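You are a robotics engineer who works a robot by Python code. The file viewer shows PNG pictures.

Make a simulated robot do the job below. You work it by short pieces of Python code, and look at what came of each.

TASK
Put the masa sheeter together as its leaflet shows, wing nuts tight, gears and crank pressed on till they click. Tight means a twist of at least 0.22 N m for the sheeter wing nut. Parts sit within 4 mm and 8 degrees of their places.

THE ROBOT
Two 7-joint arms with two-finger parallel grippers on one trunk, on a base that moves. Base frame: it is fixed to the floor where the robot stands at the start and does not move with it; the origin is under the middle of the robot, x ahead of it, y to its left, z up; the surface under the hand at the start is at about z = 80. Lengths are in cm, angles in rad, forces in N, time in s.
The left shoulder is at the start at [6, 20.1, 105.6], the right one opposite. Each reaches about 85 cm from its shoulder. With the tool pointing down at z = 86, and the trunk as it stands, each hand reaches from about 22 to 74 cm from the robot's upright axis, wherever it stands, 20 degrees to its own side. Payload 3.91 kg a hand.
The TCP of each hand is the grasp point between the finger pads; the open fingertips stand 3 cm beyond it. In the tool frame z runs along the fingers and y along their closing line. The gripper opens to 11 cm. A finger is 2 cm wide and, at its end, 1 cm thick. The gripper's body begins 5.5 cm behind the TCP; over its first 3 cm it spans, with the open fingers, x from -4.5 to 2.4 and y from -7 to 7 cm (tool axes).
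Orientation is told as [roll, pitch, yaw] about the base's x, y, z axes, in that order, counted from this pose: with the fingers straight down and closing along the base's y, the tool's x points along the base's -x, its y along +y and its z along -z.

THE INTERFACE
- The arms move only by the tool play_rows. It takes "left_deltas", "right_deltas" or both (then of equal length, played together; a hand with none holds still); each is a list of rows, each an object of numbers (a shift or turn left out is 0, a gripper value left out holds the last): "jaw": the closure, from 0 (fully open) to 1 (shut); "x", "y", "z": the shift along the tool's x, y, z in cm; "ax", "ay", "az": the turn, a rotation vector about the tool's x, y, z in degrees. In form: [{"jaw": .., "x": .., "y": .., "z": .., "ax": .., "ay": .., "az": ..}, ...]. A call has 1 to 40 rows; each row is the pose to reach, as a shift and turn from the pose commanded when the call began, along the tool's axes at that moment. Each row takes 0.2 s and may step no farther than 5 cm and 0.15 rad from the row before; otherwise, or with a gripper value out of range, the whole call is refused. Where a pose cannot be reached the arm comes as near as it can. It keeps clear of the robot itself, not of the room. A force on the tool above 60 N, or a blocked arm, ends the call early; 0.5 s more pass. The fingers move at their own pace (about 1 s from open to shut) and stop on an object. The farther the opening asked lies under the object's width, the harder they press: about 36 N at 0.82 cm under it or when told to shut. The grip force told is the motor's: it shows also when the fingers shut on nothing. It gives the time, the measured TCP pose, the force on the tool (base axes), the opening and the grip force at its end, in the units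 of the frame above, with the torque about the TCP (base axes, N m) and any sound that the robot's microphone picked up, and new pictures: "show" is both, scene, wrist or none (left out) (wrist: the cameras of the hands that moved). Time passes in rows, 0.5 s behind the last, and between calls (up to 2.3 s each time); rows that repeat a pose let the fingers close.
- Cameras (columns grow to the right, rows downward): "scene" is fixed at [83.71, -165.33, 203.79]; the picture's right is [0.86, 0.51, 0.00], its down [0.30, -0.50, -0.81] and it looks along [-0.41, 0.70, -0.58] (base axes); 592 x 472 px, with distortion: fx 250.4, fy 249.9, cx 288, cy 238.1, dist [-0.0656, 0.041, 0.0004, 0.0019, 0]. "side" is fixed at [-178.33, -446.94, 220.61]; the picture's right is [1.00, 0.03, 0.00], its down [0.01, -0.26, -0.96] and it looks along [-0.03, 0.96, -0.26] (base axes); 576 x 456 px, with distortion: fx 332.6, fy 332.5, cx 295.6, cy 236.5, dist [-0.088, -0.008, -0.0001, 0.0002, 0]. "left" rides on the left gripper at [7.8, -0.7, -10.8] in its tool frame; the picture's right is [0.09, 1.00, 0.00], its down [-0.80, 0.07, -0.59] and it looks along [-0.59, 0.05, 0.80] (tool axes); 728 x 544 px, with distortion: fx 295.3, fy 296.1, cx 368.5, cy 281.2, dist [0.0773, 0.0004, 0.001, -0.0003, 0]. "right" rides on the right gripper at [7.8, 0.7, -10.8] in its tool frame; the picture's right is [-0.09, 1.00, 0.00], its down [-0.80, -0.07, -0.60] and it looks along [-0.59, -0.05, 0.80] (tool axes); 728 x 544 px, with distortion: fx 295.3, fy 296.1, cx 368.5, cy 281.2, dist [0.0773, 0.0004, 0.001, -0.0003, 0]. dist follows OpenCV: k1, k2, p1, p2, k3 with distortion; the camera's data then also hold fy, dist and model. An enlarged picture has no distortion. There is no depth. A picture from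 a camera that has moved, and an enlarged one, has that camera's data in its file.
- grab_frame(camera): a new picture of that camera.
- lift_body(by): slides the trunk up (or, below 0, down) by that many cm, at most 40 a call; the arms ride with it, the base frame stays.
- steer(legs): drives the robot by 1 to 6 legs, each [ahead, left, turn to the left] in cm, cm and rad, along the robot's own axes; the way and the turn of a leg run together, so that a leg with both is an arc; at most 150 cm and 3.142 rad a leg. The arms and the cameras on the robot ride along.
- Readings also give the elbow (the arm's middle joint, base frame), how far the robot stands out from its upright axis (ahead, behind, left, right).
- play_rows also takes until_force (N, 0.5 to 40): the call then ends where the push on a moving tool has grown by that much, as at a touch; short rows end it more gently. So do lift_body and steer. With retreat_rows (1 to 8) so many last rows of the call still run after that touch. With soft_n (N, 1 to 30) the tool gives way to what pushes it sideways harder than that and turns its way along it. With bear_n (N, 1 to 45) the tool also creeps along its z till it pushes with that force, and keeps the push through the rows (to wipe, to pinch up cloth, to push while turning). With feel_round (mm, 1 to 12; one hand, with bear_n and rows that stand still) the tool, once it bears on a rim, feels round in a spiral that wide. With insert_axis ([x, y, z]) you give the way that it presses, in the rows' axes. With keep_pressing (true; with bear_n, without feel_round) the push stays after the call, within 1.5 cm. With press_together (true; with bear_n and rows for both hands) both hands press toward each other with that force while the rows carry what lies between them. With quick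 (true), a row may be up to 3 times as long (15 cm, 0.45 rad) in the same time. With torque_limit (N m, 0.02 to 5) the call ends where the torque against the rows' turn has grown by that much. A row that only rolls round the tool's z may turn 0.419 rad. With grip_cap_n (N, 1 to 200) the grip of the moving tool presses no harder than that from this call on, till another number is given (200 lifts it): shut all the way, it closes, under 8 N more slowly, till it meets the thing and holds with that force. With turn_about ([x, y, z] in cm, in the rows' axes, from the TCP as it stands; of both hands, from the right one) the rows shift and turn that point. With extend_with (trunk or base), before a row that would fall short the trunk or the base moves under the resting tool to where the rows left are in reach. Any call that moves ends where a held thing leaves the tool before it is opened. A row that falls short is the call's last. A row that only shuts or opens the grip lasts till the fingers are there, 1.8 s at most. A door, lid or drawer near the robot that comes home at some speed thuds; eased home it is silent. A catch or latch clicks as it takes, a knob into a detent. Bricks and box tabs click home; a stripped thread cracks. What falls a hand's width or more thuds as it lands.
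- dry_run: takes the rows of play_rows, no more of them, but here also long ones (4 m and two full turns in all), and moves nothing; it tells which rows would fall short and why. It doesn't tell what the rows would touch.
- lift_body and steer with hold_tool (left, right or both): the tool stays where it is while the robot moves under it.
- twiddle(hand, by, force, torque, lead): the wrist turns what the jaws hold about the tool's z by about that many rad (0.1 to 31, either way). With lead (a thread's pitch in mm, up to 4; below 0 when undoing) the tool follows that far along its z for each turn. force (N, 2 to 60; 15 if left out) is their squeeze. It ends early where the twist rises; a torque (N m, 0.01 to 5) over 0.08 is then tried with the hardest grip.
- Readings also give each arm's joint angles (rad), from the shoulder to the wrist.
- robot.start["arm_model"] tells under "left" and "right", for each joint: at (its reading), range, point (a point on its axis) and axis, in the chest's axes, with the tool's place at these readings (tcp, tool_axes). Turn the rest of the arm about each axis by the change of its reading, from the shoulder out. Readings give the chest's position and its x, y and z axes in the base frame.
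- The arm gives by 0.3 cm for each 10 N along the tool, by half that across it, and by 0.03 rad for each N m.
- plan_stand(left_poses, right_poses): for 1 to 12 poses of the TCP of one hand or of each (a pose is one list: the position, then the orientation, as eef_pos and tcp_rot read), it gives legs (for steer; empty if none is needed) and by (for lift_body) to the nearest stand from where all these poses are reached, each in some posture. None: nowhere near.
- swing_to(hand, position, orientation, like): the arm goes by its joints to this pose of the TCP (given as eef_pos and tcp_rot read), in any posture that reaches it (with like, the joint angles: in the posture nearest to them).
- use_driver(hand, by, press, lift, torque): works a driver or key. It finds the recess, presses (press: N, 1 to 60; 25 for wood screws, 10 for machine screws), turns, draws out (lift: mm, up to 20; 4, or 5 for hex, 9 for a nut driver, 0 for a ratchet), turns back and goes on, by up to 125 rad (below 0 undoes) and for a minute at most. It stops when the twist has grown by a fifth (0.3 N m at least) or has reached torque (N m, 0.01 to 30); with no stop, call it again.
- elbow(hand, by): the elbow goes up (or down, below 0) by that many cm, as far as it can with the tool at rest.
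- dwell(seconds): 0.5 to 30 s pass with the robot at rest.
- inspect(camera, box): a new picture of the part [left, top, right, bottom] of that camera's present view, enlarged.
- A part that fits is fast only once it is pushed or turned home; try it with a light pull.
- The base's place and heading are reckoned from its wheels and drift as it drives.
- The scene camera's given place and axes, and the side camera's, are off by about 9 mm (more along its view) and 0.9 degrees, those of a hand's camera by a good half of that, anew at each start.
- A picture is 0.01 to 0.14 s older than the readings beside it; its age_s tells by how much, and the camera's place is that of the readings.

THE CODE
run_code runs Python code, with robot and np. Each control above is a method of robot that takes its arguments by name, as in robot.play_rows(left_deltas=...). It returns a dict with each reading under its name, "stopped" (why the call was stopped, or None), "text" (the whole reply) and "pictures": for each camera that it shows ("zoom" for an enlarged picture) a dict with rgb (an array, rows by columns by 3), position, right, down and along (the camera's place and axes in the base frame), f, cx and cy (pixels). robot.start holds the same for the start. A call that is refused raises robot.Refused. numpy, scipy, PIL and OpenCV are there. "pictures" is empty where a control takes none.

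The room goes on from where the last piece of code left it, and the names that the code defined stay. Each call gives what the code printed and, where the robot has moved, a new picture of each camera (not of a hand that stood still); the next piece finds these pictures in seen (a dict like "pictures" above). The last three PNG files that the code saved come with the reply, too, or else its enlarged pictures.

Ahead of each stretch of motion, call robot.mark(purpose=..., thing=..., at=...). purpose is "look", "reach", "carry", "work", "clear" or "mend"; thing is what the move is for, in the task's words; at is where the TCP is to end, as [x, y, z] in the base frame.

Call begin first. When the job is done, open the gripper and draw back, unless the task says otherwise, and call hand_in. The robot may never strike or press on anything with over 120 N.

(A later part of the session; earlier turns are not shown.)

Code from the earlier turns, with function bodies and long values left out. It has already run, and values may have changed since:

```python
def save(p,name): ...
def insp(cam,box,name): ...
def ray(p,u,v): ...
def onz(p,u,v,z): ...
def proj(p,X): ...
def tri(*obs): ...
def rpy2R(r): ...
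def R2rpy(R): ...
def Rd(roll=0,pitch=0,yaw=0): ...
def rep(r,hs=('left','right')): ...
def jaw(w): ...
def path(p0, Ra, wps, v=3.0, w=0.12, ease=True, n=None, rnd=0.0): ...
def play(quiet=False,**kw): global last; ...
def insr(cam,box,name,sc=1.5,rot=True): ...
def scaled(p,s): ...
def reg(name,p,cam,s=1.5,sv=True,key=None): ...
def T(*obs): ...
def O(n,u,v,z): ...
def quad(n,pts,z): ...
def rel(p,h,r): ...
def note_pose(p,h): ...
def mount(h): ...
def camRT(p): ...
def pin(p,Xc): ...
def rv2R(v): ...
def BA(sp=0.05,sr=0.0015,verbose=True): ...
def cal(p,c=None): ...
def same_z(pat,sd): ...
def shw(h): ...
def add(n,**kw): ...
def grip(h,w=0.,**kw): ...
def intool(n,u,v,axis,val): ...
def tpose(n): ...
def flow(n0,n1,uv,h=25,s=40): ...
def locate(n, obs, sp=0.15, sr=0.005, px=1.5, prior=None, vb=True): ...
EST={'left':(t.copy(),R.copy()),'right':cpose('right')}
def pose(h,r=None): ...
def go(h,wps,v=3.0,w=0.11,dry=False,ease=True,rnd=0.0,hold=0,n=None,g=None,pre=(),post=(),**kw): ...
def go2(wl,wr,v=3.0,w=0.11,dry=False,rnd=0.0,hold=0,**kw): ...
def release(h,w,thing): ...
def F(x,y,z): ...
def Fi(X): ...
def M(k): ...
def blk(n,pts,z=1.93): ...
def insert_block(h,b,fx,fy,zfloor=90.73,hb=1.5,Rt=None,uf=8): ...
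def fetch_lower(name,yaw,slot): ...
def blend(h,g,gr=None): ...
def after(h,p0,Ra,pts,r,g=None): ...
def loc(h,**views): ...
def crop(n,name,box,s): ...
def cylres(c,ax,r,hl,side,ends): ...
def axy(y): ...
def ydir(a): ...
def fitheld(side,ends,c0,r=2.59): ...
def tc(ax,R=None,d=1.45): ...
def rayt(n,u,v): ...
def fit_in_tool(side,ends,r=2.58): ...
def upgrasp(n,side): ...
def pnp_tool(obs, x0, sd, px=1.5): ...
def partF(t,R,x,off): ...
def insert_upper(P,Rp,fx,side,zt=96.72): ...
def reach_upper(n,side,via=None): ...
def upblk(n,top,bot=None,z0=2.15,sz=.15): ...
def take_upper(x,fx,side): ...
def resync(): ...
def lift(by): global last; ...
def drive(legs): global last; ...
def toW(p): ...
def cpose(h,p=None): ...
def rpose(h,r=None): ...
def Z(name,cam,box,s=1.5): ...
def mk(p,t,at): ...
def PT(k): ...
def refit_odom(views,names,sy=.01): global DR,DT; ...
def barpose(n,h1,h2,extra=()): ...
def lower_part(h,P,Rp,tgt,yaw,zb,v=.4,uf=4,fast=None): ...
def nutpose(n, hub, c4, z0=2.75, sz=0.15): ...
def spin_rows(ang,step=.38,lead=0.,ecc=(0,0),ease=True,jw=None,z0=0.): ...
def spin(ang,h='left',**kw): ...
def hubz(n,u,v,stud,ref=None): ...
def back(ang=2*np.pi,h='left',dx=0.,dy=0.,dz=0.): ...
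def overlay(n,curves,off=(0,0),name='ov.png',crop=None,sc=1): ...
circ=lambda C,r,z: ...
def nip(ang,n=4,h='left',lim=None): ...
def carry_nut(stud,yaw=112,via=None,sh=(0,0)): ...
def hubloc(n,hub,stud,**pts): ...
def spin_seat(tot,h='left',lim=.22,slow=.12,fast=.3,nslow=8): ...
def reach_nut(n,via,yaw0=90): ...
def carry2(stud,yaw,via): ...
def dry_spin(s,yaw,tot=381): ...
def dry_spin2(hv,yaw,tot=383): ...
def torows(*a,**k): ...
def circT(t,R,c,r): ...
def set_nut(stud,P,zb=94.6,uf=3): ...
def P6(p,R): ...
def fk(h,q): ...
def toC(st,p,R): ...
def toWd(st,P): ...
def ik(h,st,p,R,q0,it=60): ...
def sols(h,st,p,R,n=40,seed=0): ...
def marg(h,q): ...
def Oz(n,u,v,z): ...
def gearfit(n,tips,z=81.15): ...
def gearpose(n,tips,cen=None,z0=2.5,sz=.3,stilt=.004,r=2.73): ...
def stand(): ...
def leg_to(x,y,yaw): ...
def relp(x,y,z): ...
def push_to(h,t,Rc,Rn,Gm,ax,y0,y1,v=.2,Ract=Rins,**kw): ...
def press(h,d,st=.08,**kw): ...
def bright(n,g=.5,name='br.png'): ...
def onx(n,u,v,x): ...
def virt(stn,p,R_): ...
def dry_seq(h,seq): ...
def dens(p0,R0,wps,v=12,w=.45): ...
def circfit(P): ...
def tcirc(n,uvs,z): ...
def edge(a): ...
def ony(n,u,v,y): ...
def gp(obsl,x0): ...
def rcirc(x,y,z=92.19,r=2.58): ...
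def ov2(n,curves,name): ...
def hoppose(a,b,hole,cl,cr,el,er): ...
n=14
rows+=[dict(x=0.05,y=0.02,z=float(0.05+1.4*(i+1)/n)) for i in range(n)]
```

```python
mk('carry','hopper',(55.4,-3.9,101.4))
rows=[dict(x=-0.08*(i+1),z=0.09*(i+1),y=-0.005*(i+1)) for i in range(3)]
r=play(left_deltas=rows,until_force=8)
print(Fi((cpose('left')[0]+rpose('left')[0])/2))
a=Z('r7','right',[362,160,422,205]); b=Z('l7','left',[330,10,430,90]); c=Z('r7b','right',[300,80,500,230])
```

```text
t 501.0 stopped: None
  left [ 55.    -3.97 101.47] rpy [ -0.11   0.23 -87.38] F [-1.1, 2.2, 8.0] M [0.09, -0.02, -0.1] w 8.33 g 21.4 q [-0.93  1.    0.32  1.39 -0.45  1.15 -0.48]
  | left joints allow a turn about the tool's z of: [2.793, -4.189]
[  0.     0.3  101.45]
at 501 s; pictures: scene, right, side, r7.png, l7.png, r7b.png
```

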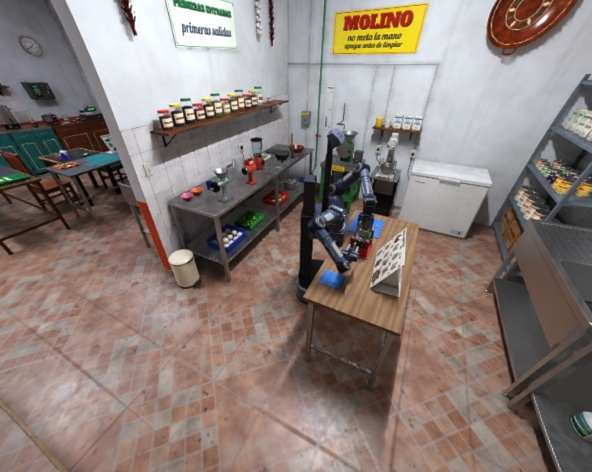

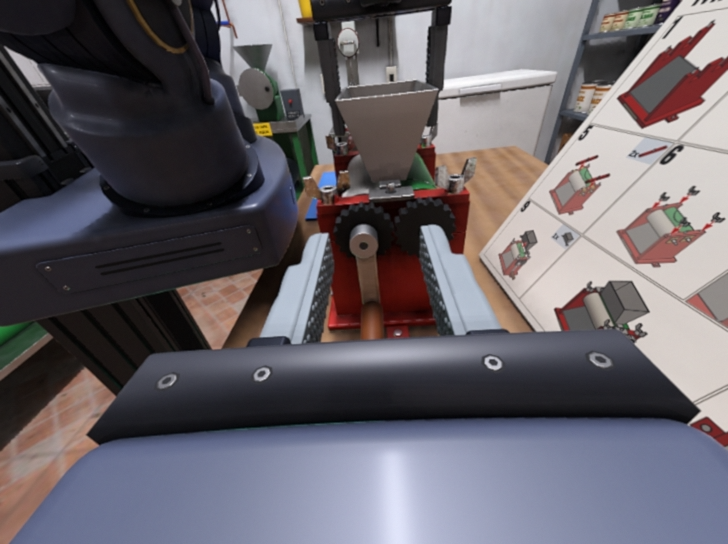

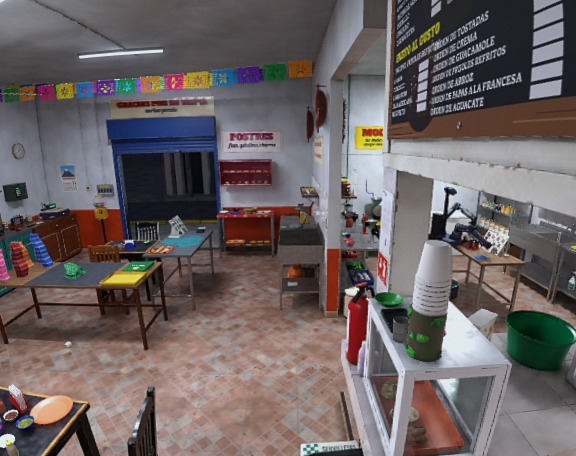

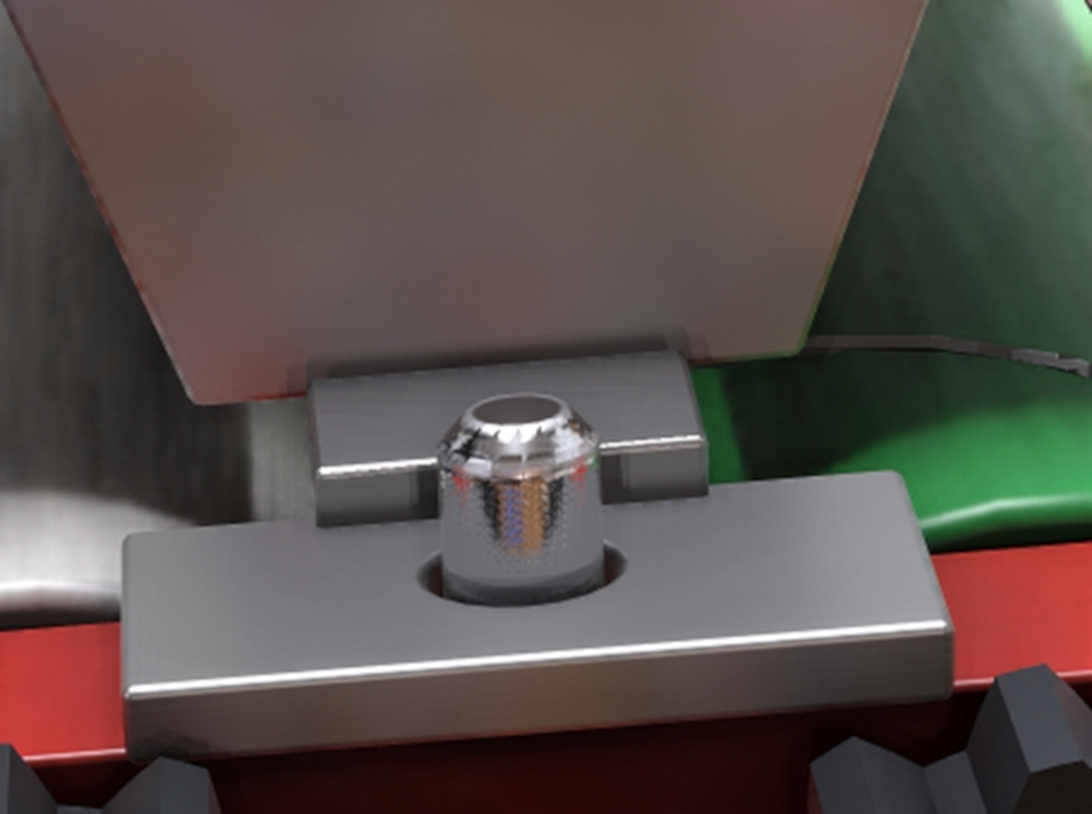

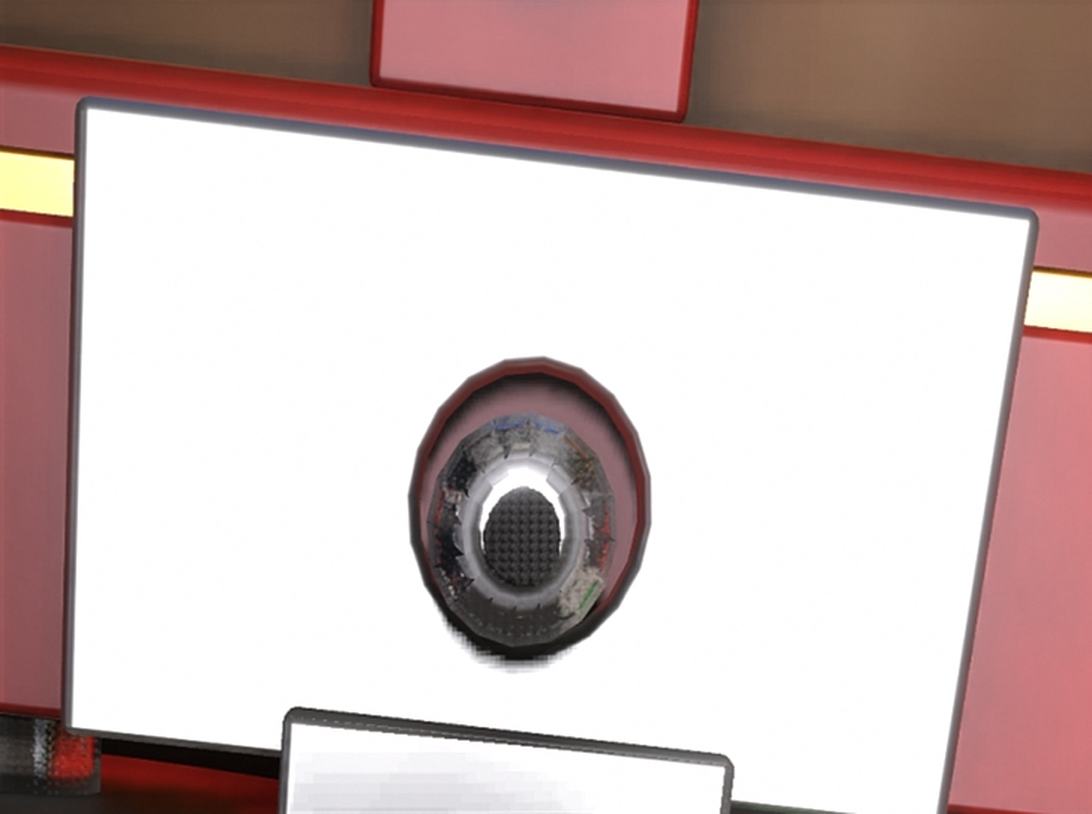

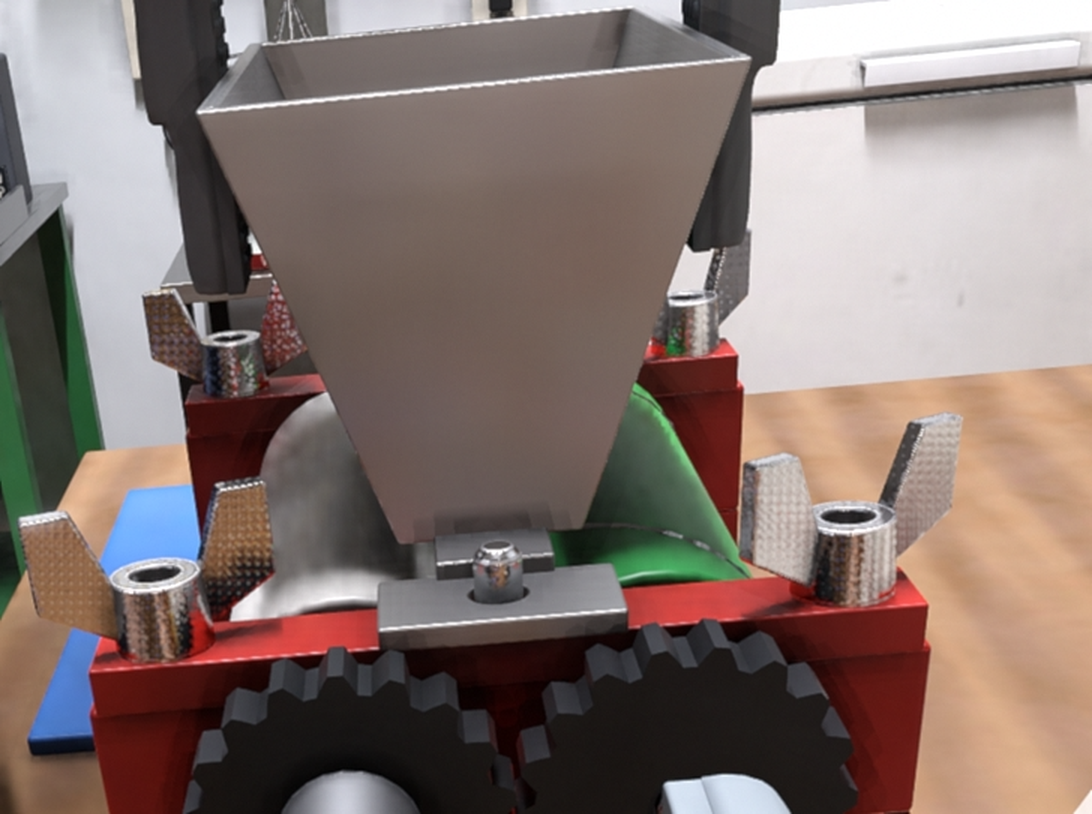

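```python
t1,_=cpose('left');t2,_=rpose('left');EST['left']=((t1+t2)/2-np.array([0,0,0.2]),EST['left'][1])
R=EST['left'][1];p=EST['left'][0]
mk('clear','hopper',(52,18,112))
wps=[(p+np.array([0,0,7.5]),R,10.8),(np.array([52,18,112.]),R,10.8)]
go('left',wps,v=3.0,rnd=2.0,pre=(9.5,10.8,10.8),dry=True)
r=go('left',wps,v=3.0,rnd=2.0,pre=(9.5,10.8,10.8))
a=Z('r8','right',[290,70,490,350]); b=Z('l8','left',[230,110,530,340])
```

```text
15 every row is in reach
t 506.5 stopped: None
  left [ 51.7   17.72 112.1 ] rpy [ -0.06   0.06 -87.38] F [0.4, 1.0, -0.4] M [0.0, 0.04, 0.02] w 10.83 g 0.0 q [-0.55  0.41  0.35  1.78 -0.37  1.28 -0.84]
  | left joints allow a turn about the tool's z of: [2.793, -4.538]
  est [ 52.01  17.91 112.04] [  0.01  -0.01 -87.39]
at 506 s; pictures: scene, right, left, side, r8.png, l8.png
```

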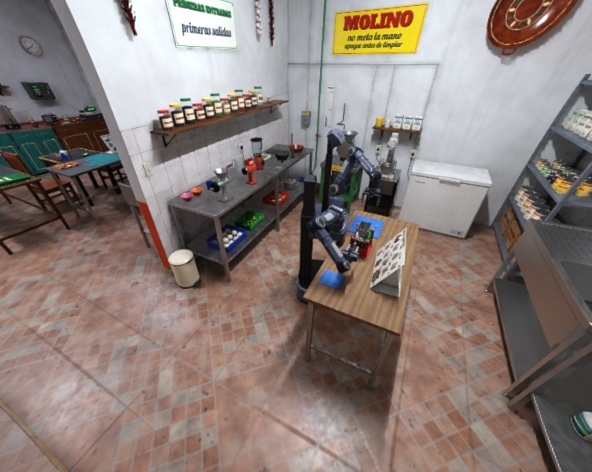

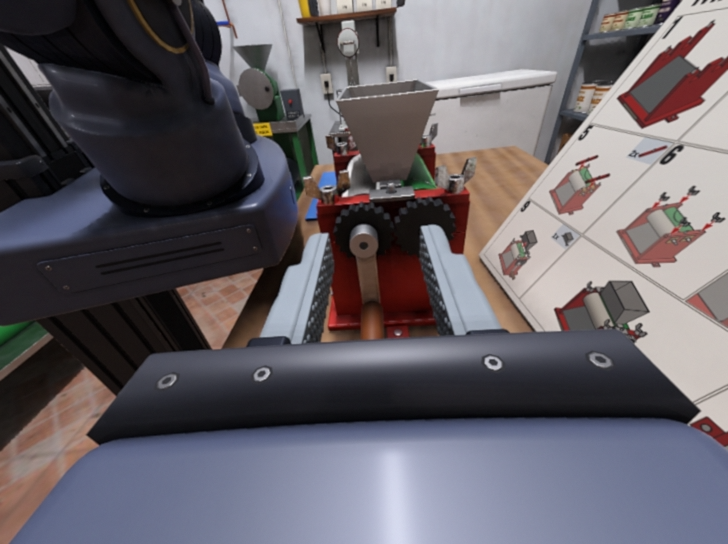

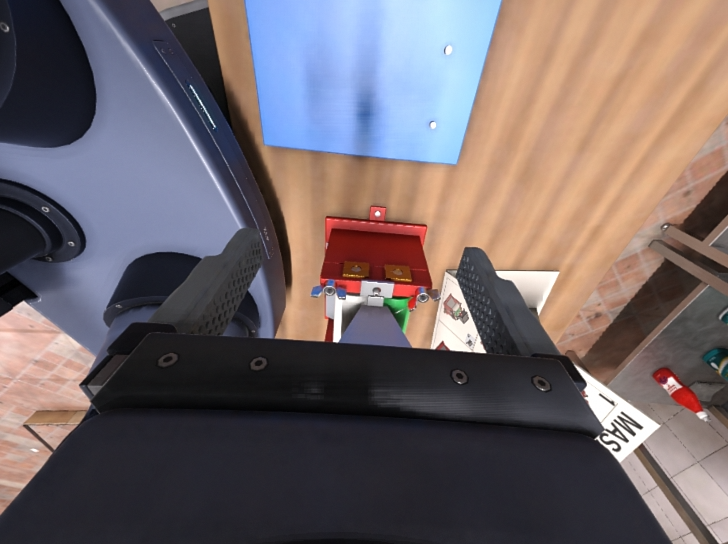

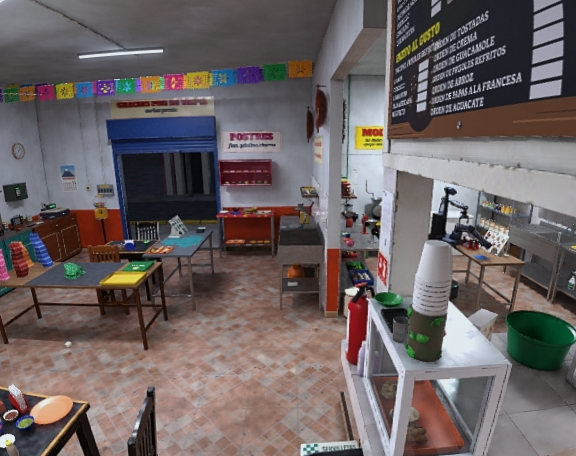

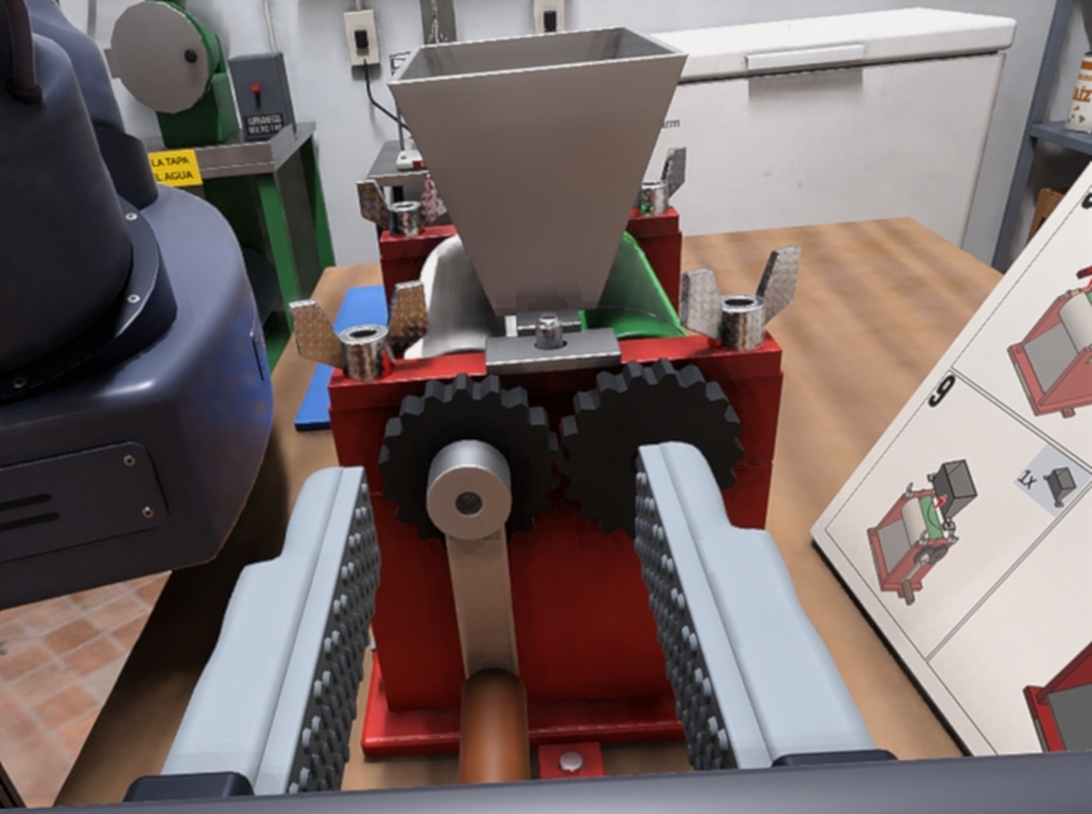

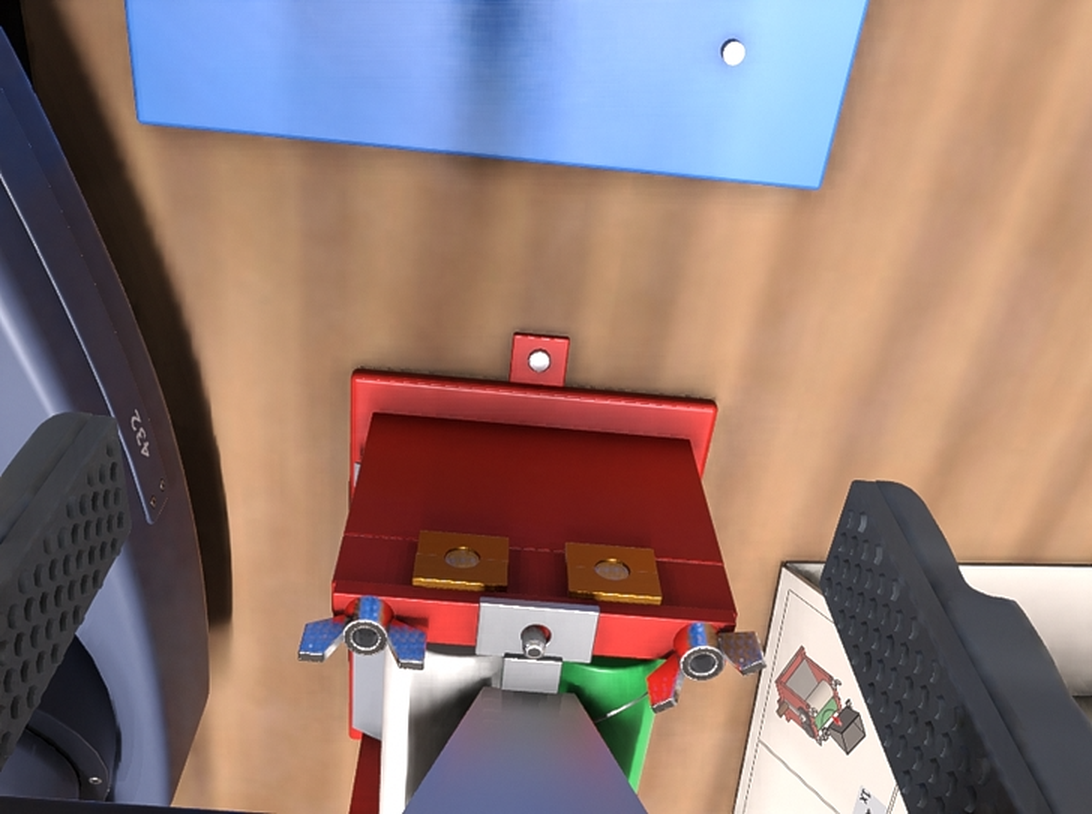

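```python
a=Z('f1','left',[305,245,445,345]); b=Z('f2','right',[490,150,728,340]); c=Z('f3','scene',[300,195,425,300])
```

```text
at 506 s; pictures: f1.png, f2.png, f3.png
```

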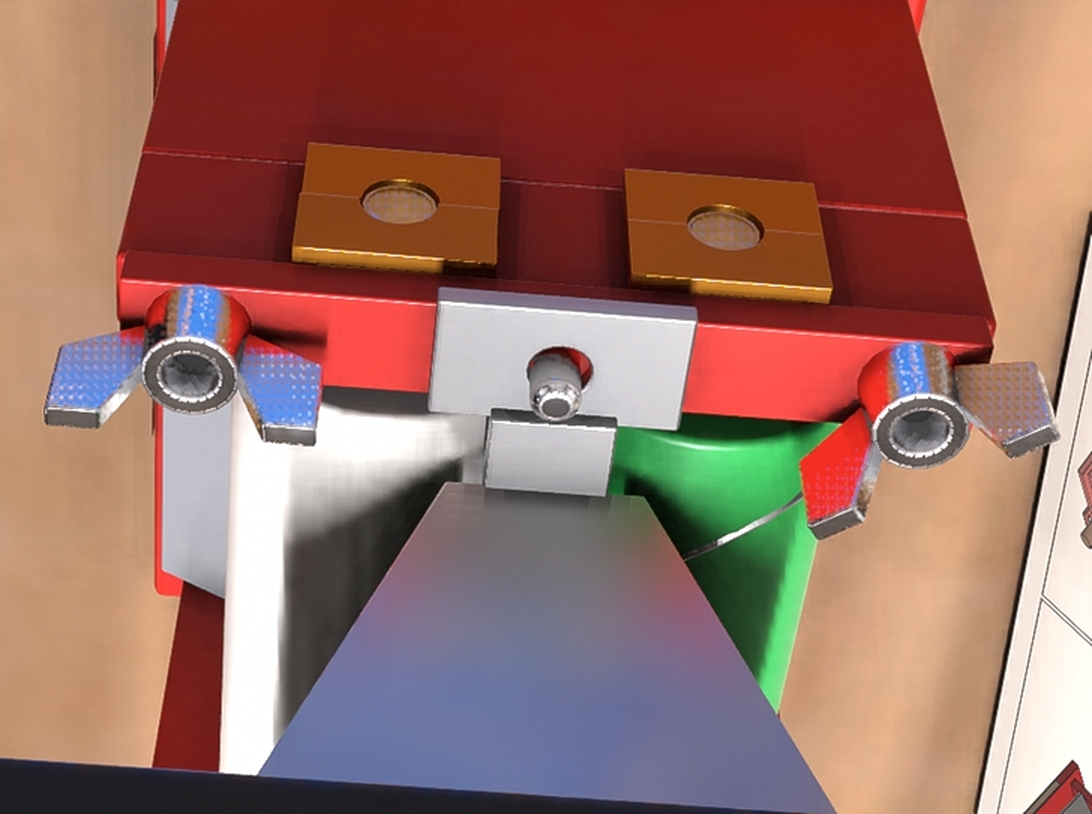

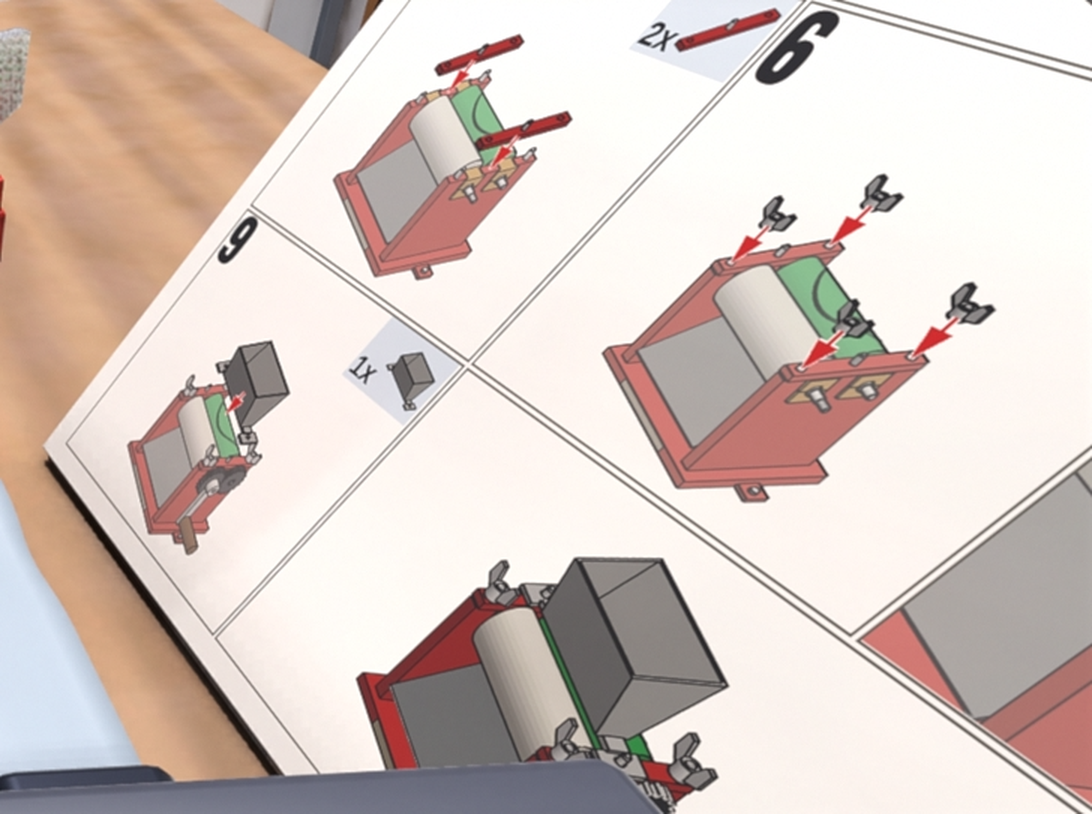

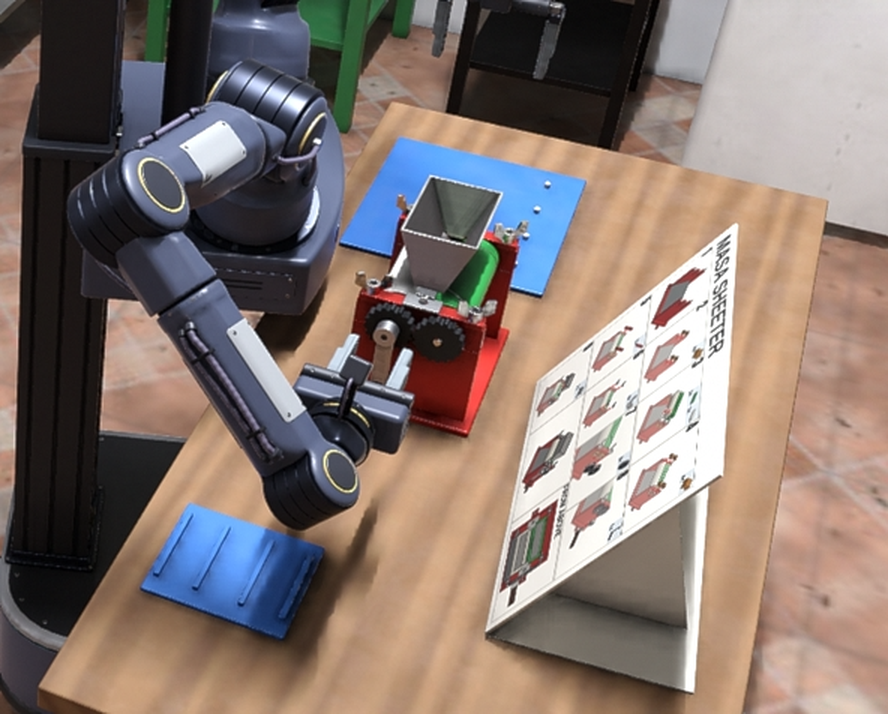

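```python
p,R=EST['right']
tgt=p+np.array([0,-6.,3.])
mk('clear','masa sheeter',tgt)
d=go('right',[(tgt,R,10.8)],v=2.0,dry=True)
if 'every row is in reach' in d['text']:
    r=go('right',[(tgt,R,10.8)],v=2.0)
a=Z('g1','right',[290,90,490,330]); c=Z('g3','scene',[300,195,425,300])
```

```text
6 right hand would fall short: row 6 (row 6: joint 6 at its end (1 is at the shoulder); short by 0.4 cm and 0.0 rad; the last pose is in reach with the trunk moved by -30.0 cm; with extend_with the robot looks for a place from which the rows are in reach)
at 506 s; pictures: scene, side, g1.png, g3.png
```

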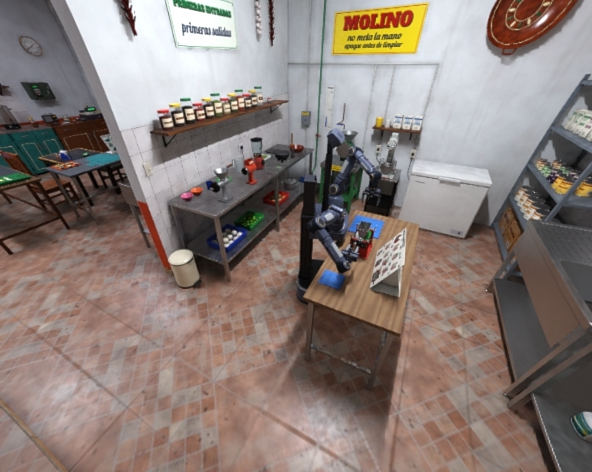

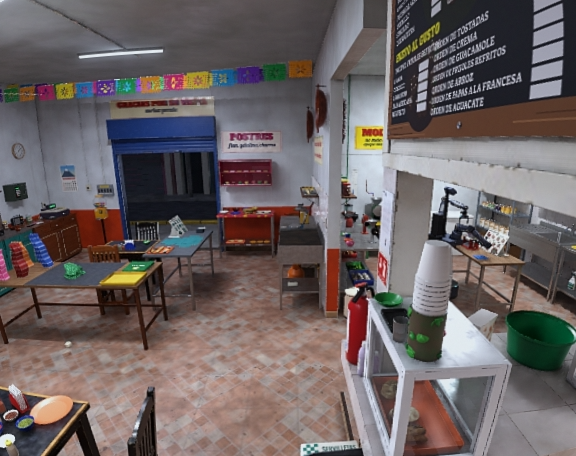

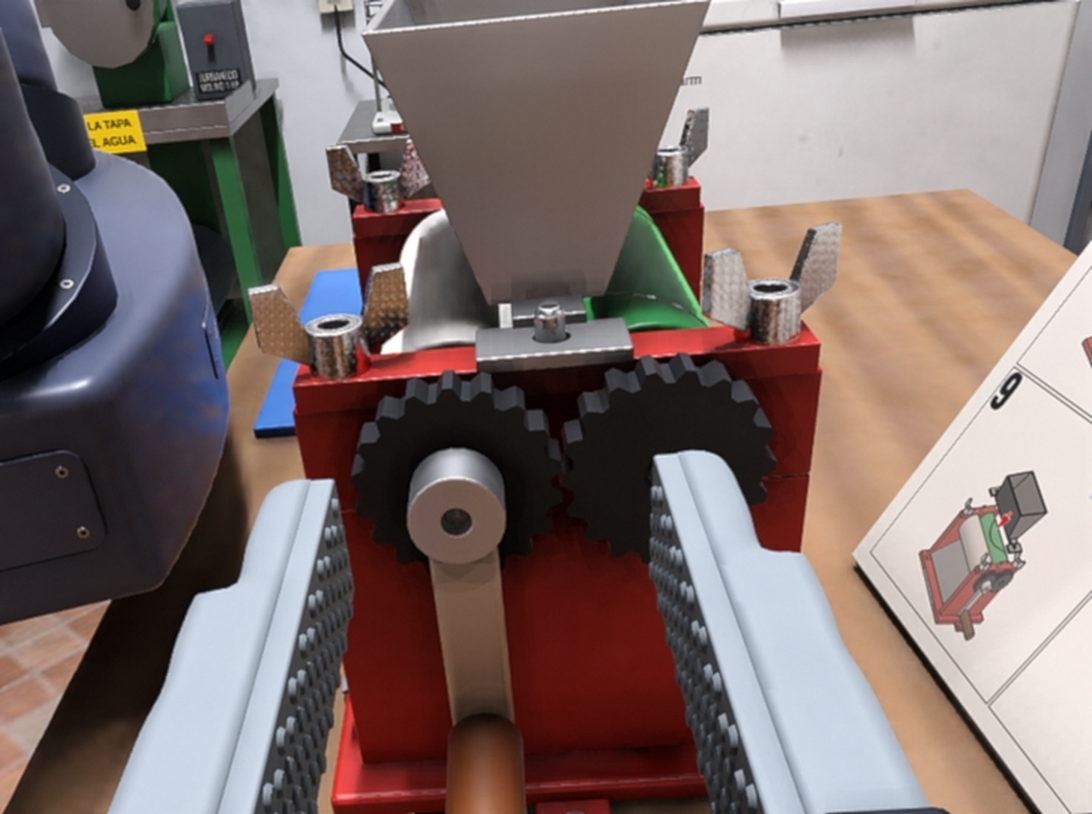

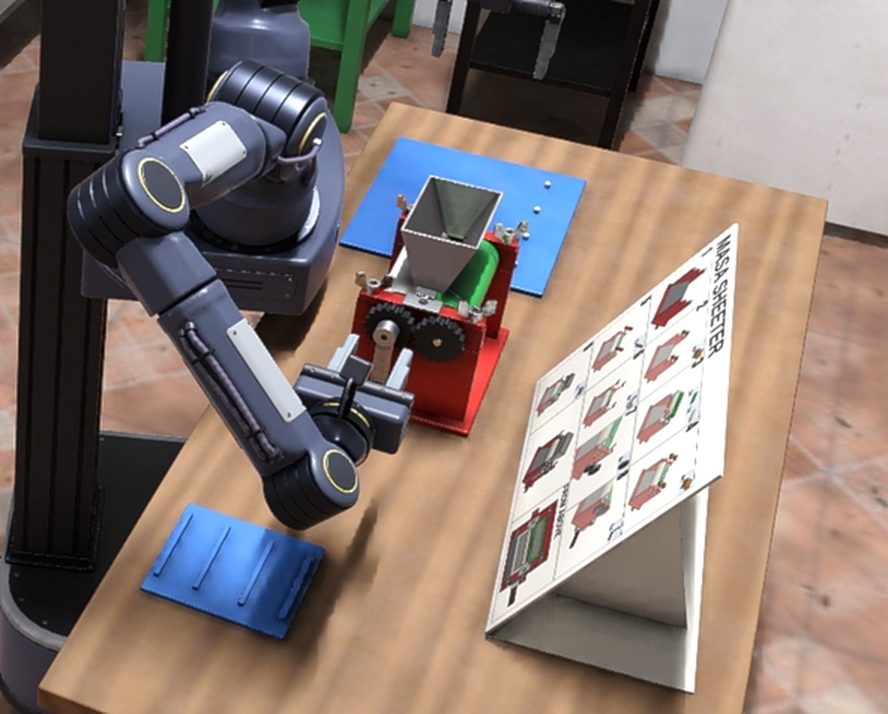

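```python
p,R=EST['right']
tgt=p+np.array([0,-6.,4.]);R2=rv2R([np.radians(-15),0,0])@R
mk('clear','masa sheeter',tgt)
d=go('right',[(tgt,R2,10.8)],v=2.0,dry=True)
if 'every row is in reach' in d['text']:
    r=go('right',[(tgt,R2,10.8)],v=2.0)
a=Z('g1','right',[290,20,490,260]); c=Z('g3','scene',[300,195,425,300])
```

```text
6 every row is in reach
t 508.2 stopped: None
  right [ 54.73 -34.51 100.96] rpy [ -3.09  74.71 -90.81] F [1.3, 0.5, -0.6] M [0.0, 0.0, 0.01] w 10.8 g 0.1 q [-1.06 -0.9  -2.06  1.36  0.02  1.91  0.89]
  | right joints allow a turn about the tool's z of: [2.269, -4.363]
  est [ 54.98 -34.53 100.9 ] [ -2.86  74.81 -90.42]
at 508 s; pictures: scene, right, side, g1.png, g3.png
```

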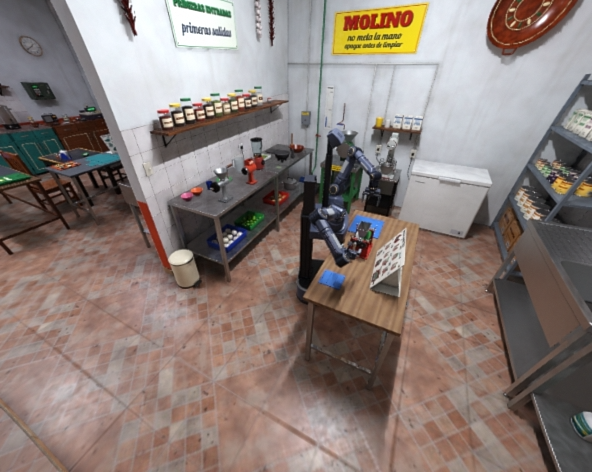

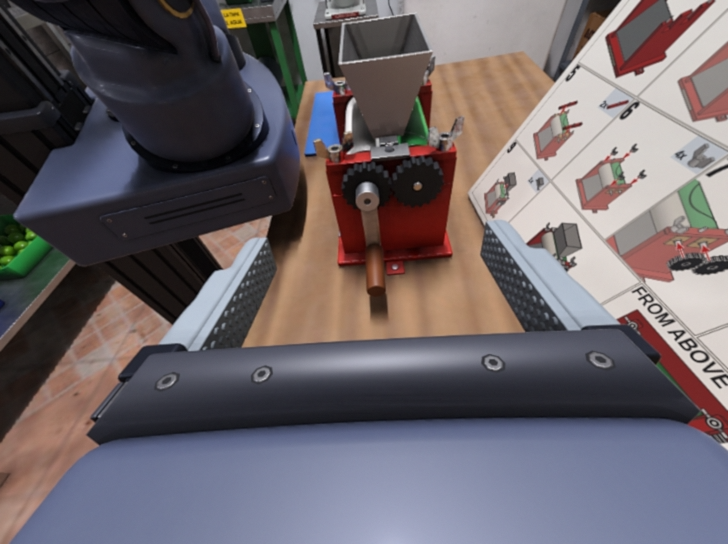

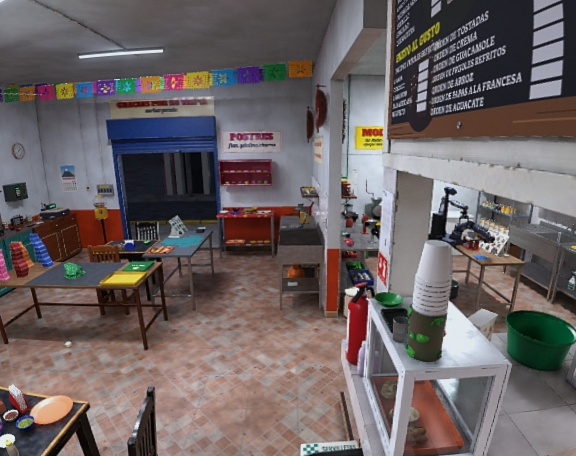

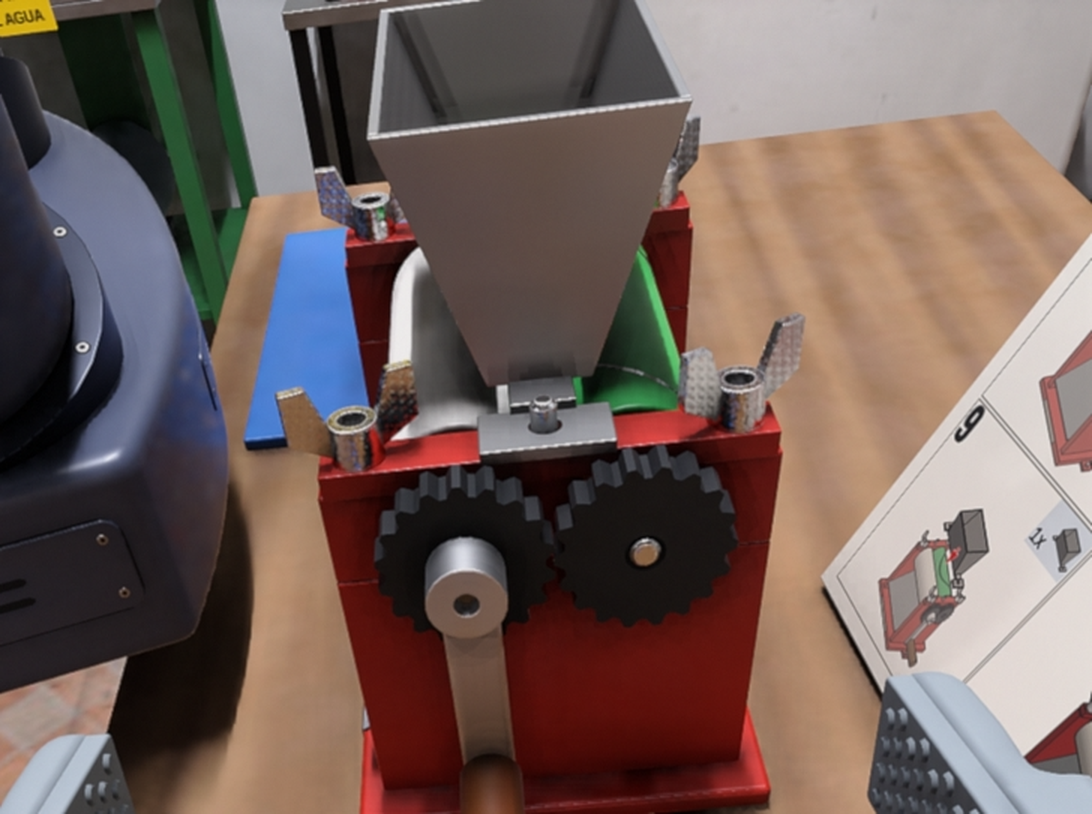

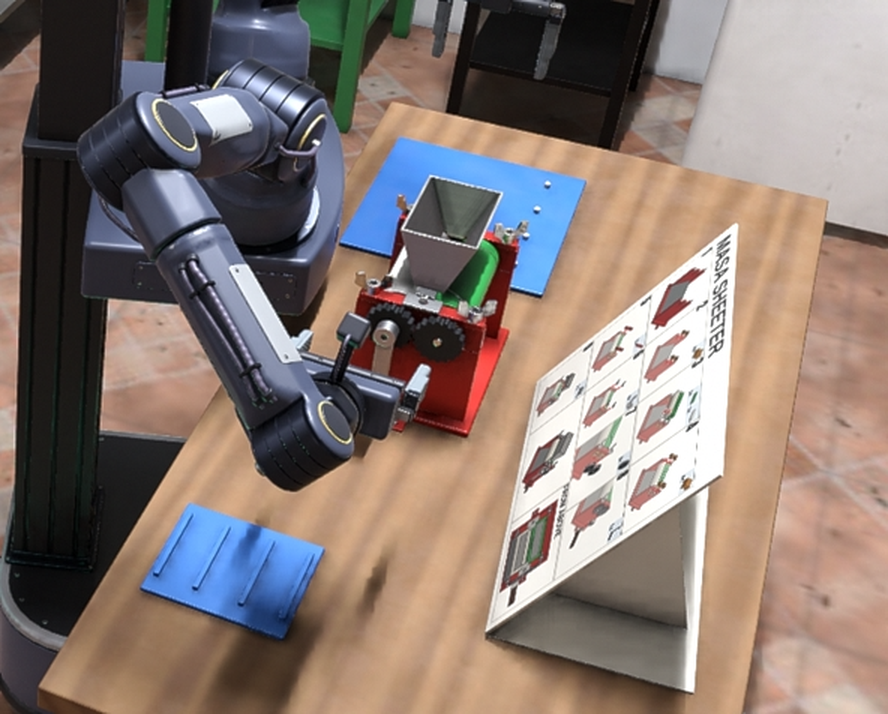

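Request:
hand_in()

```text
Handed in.
```

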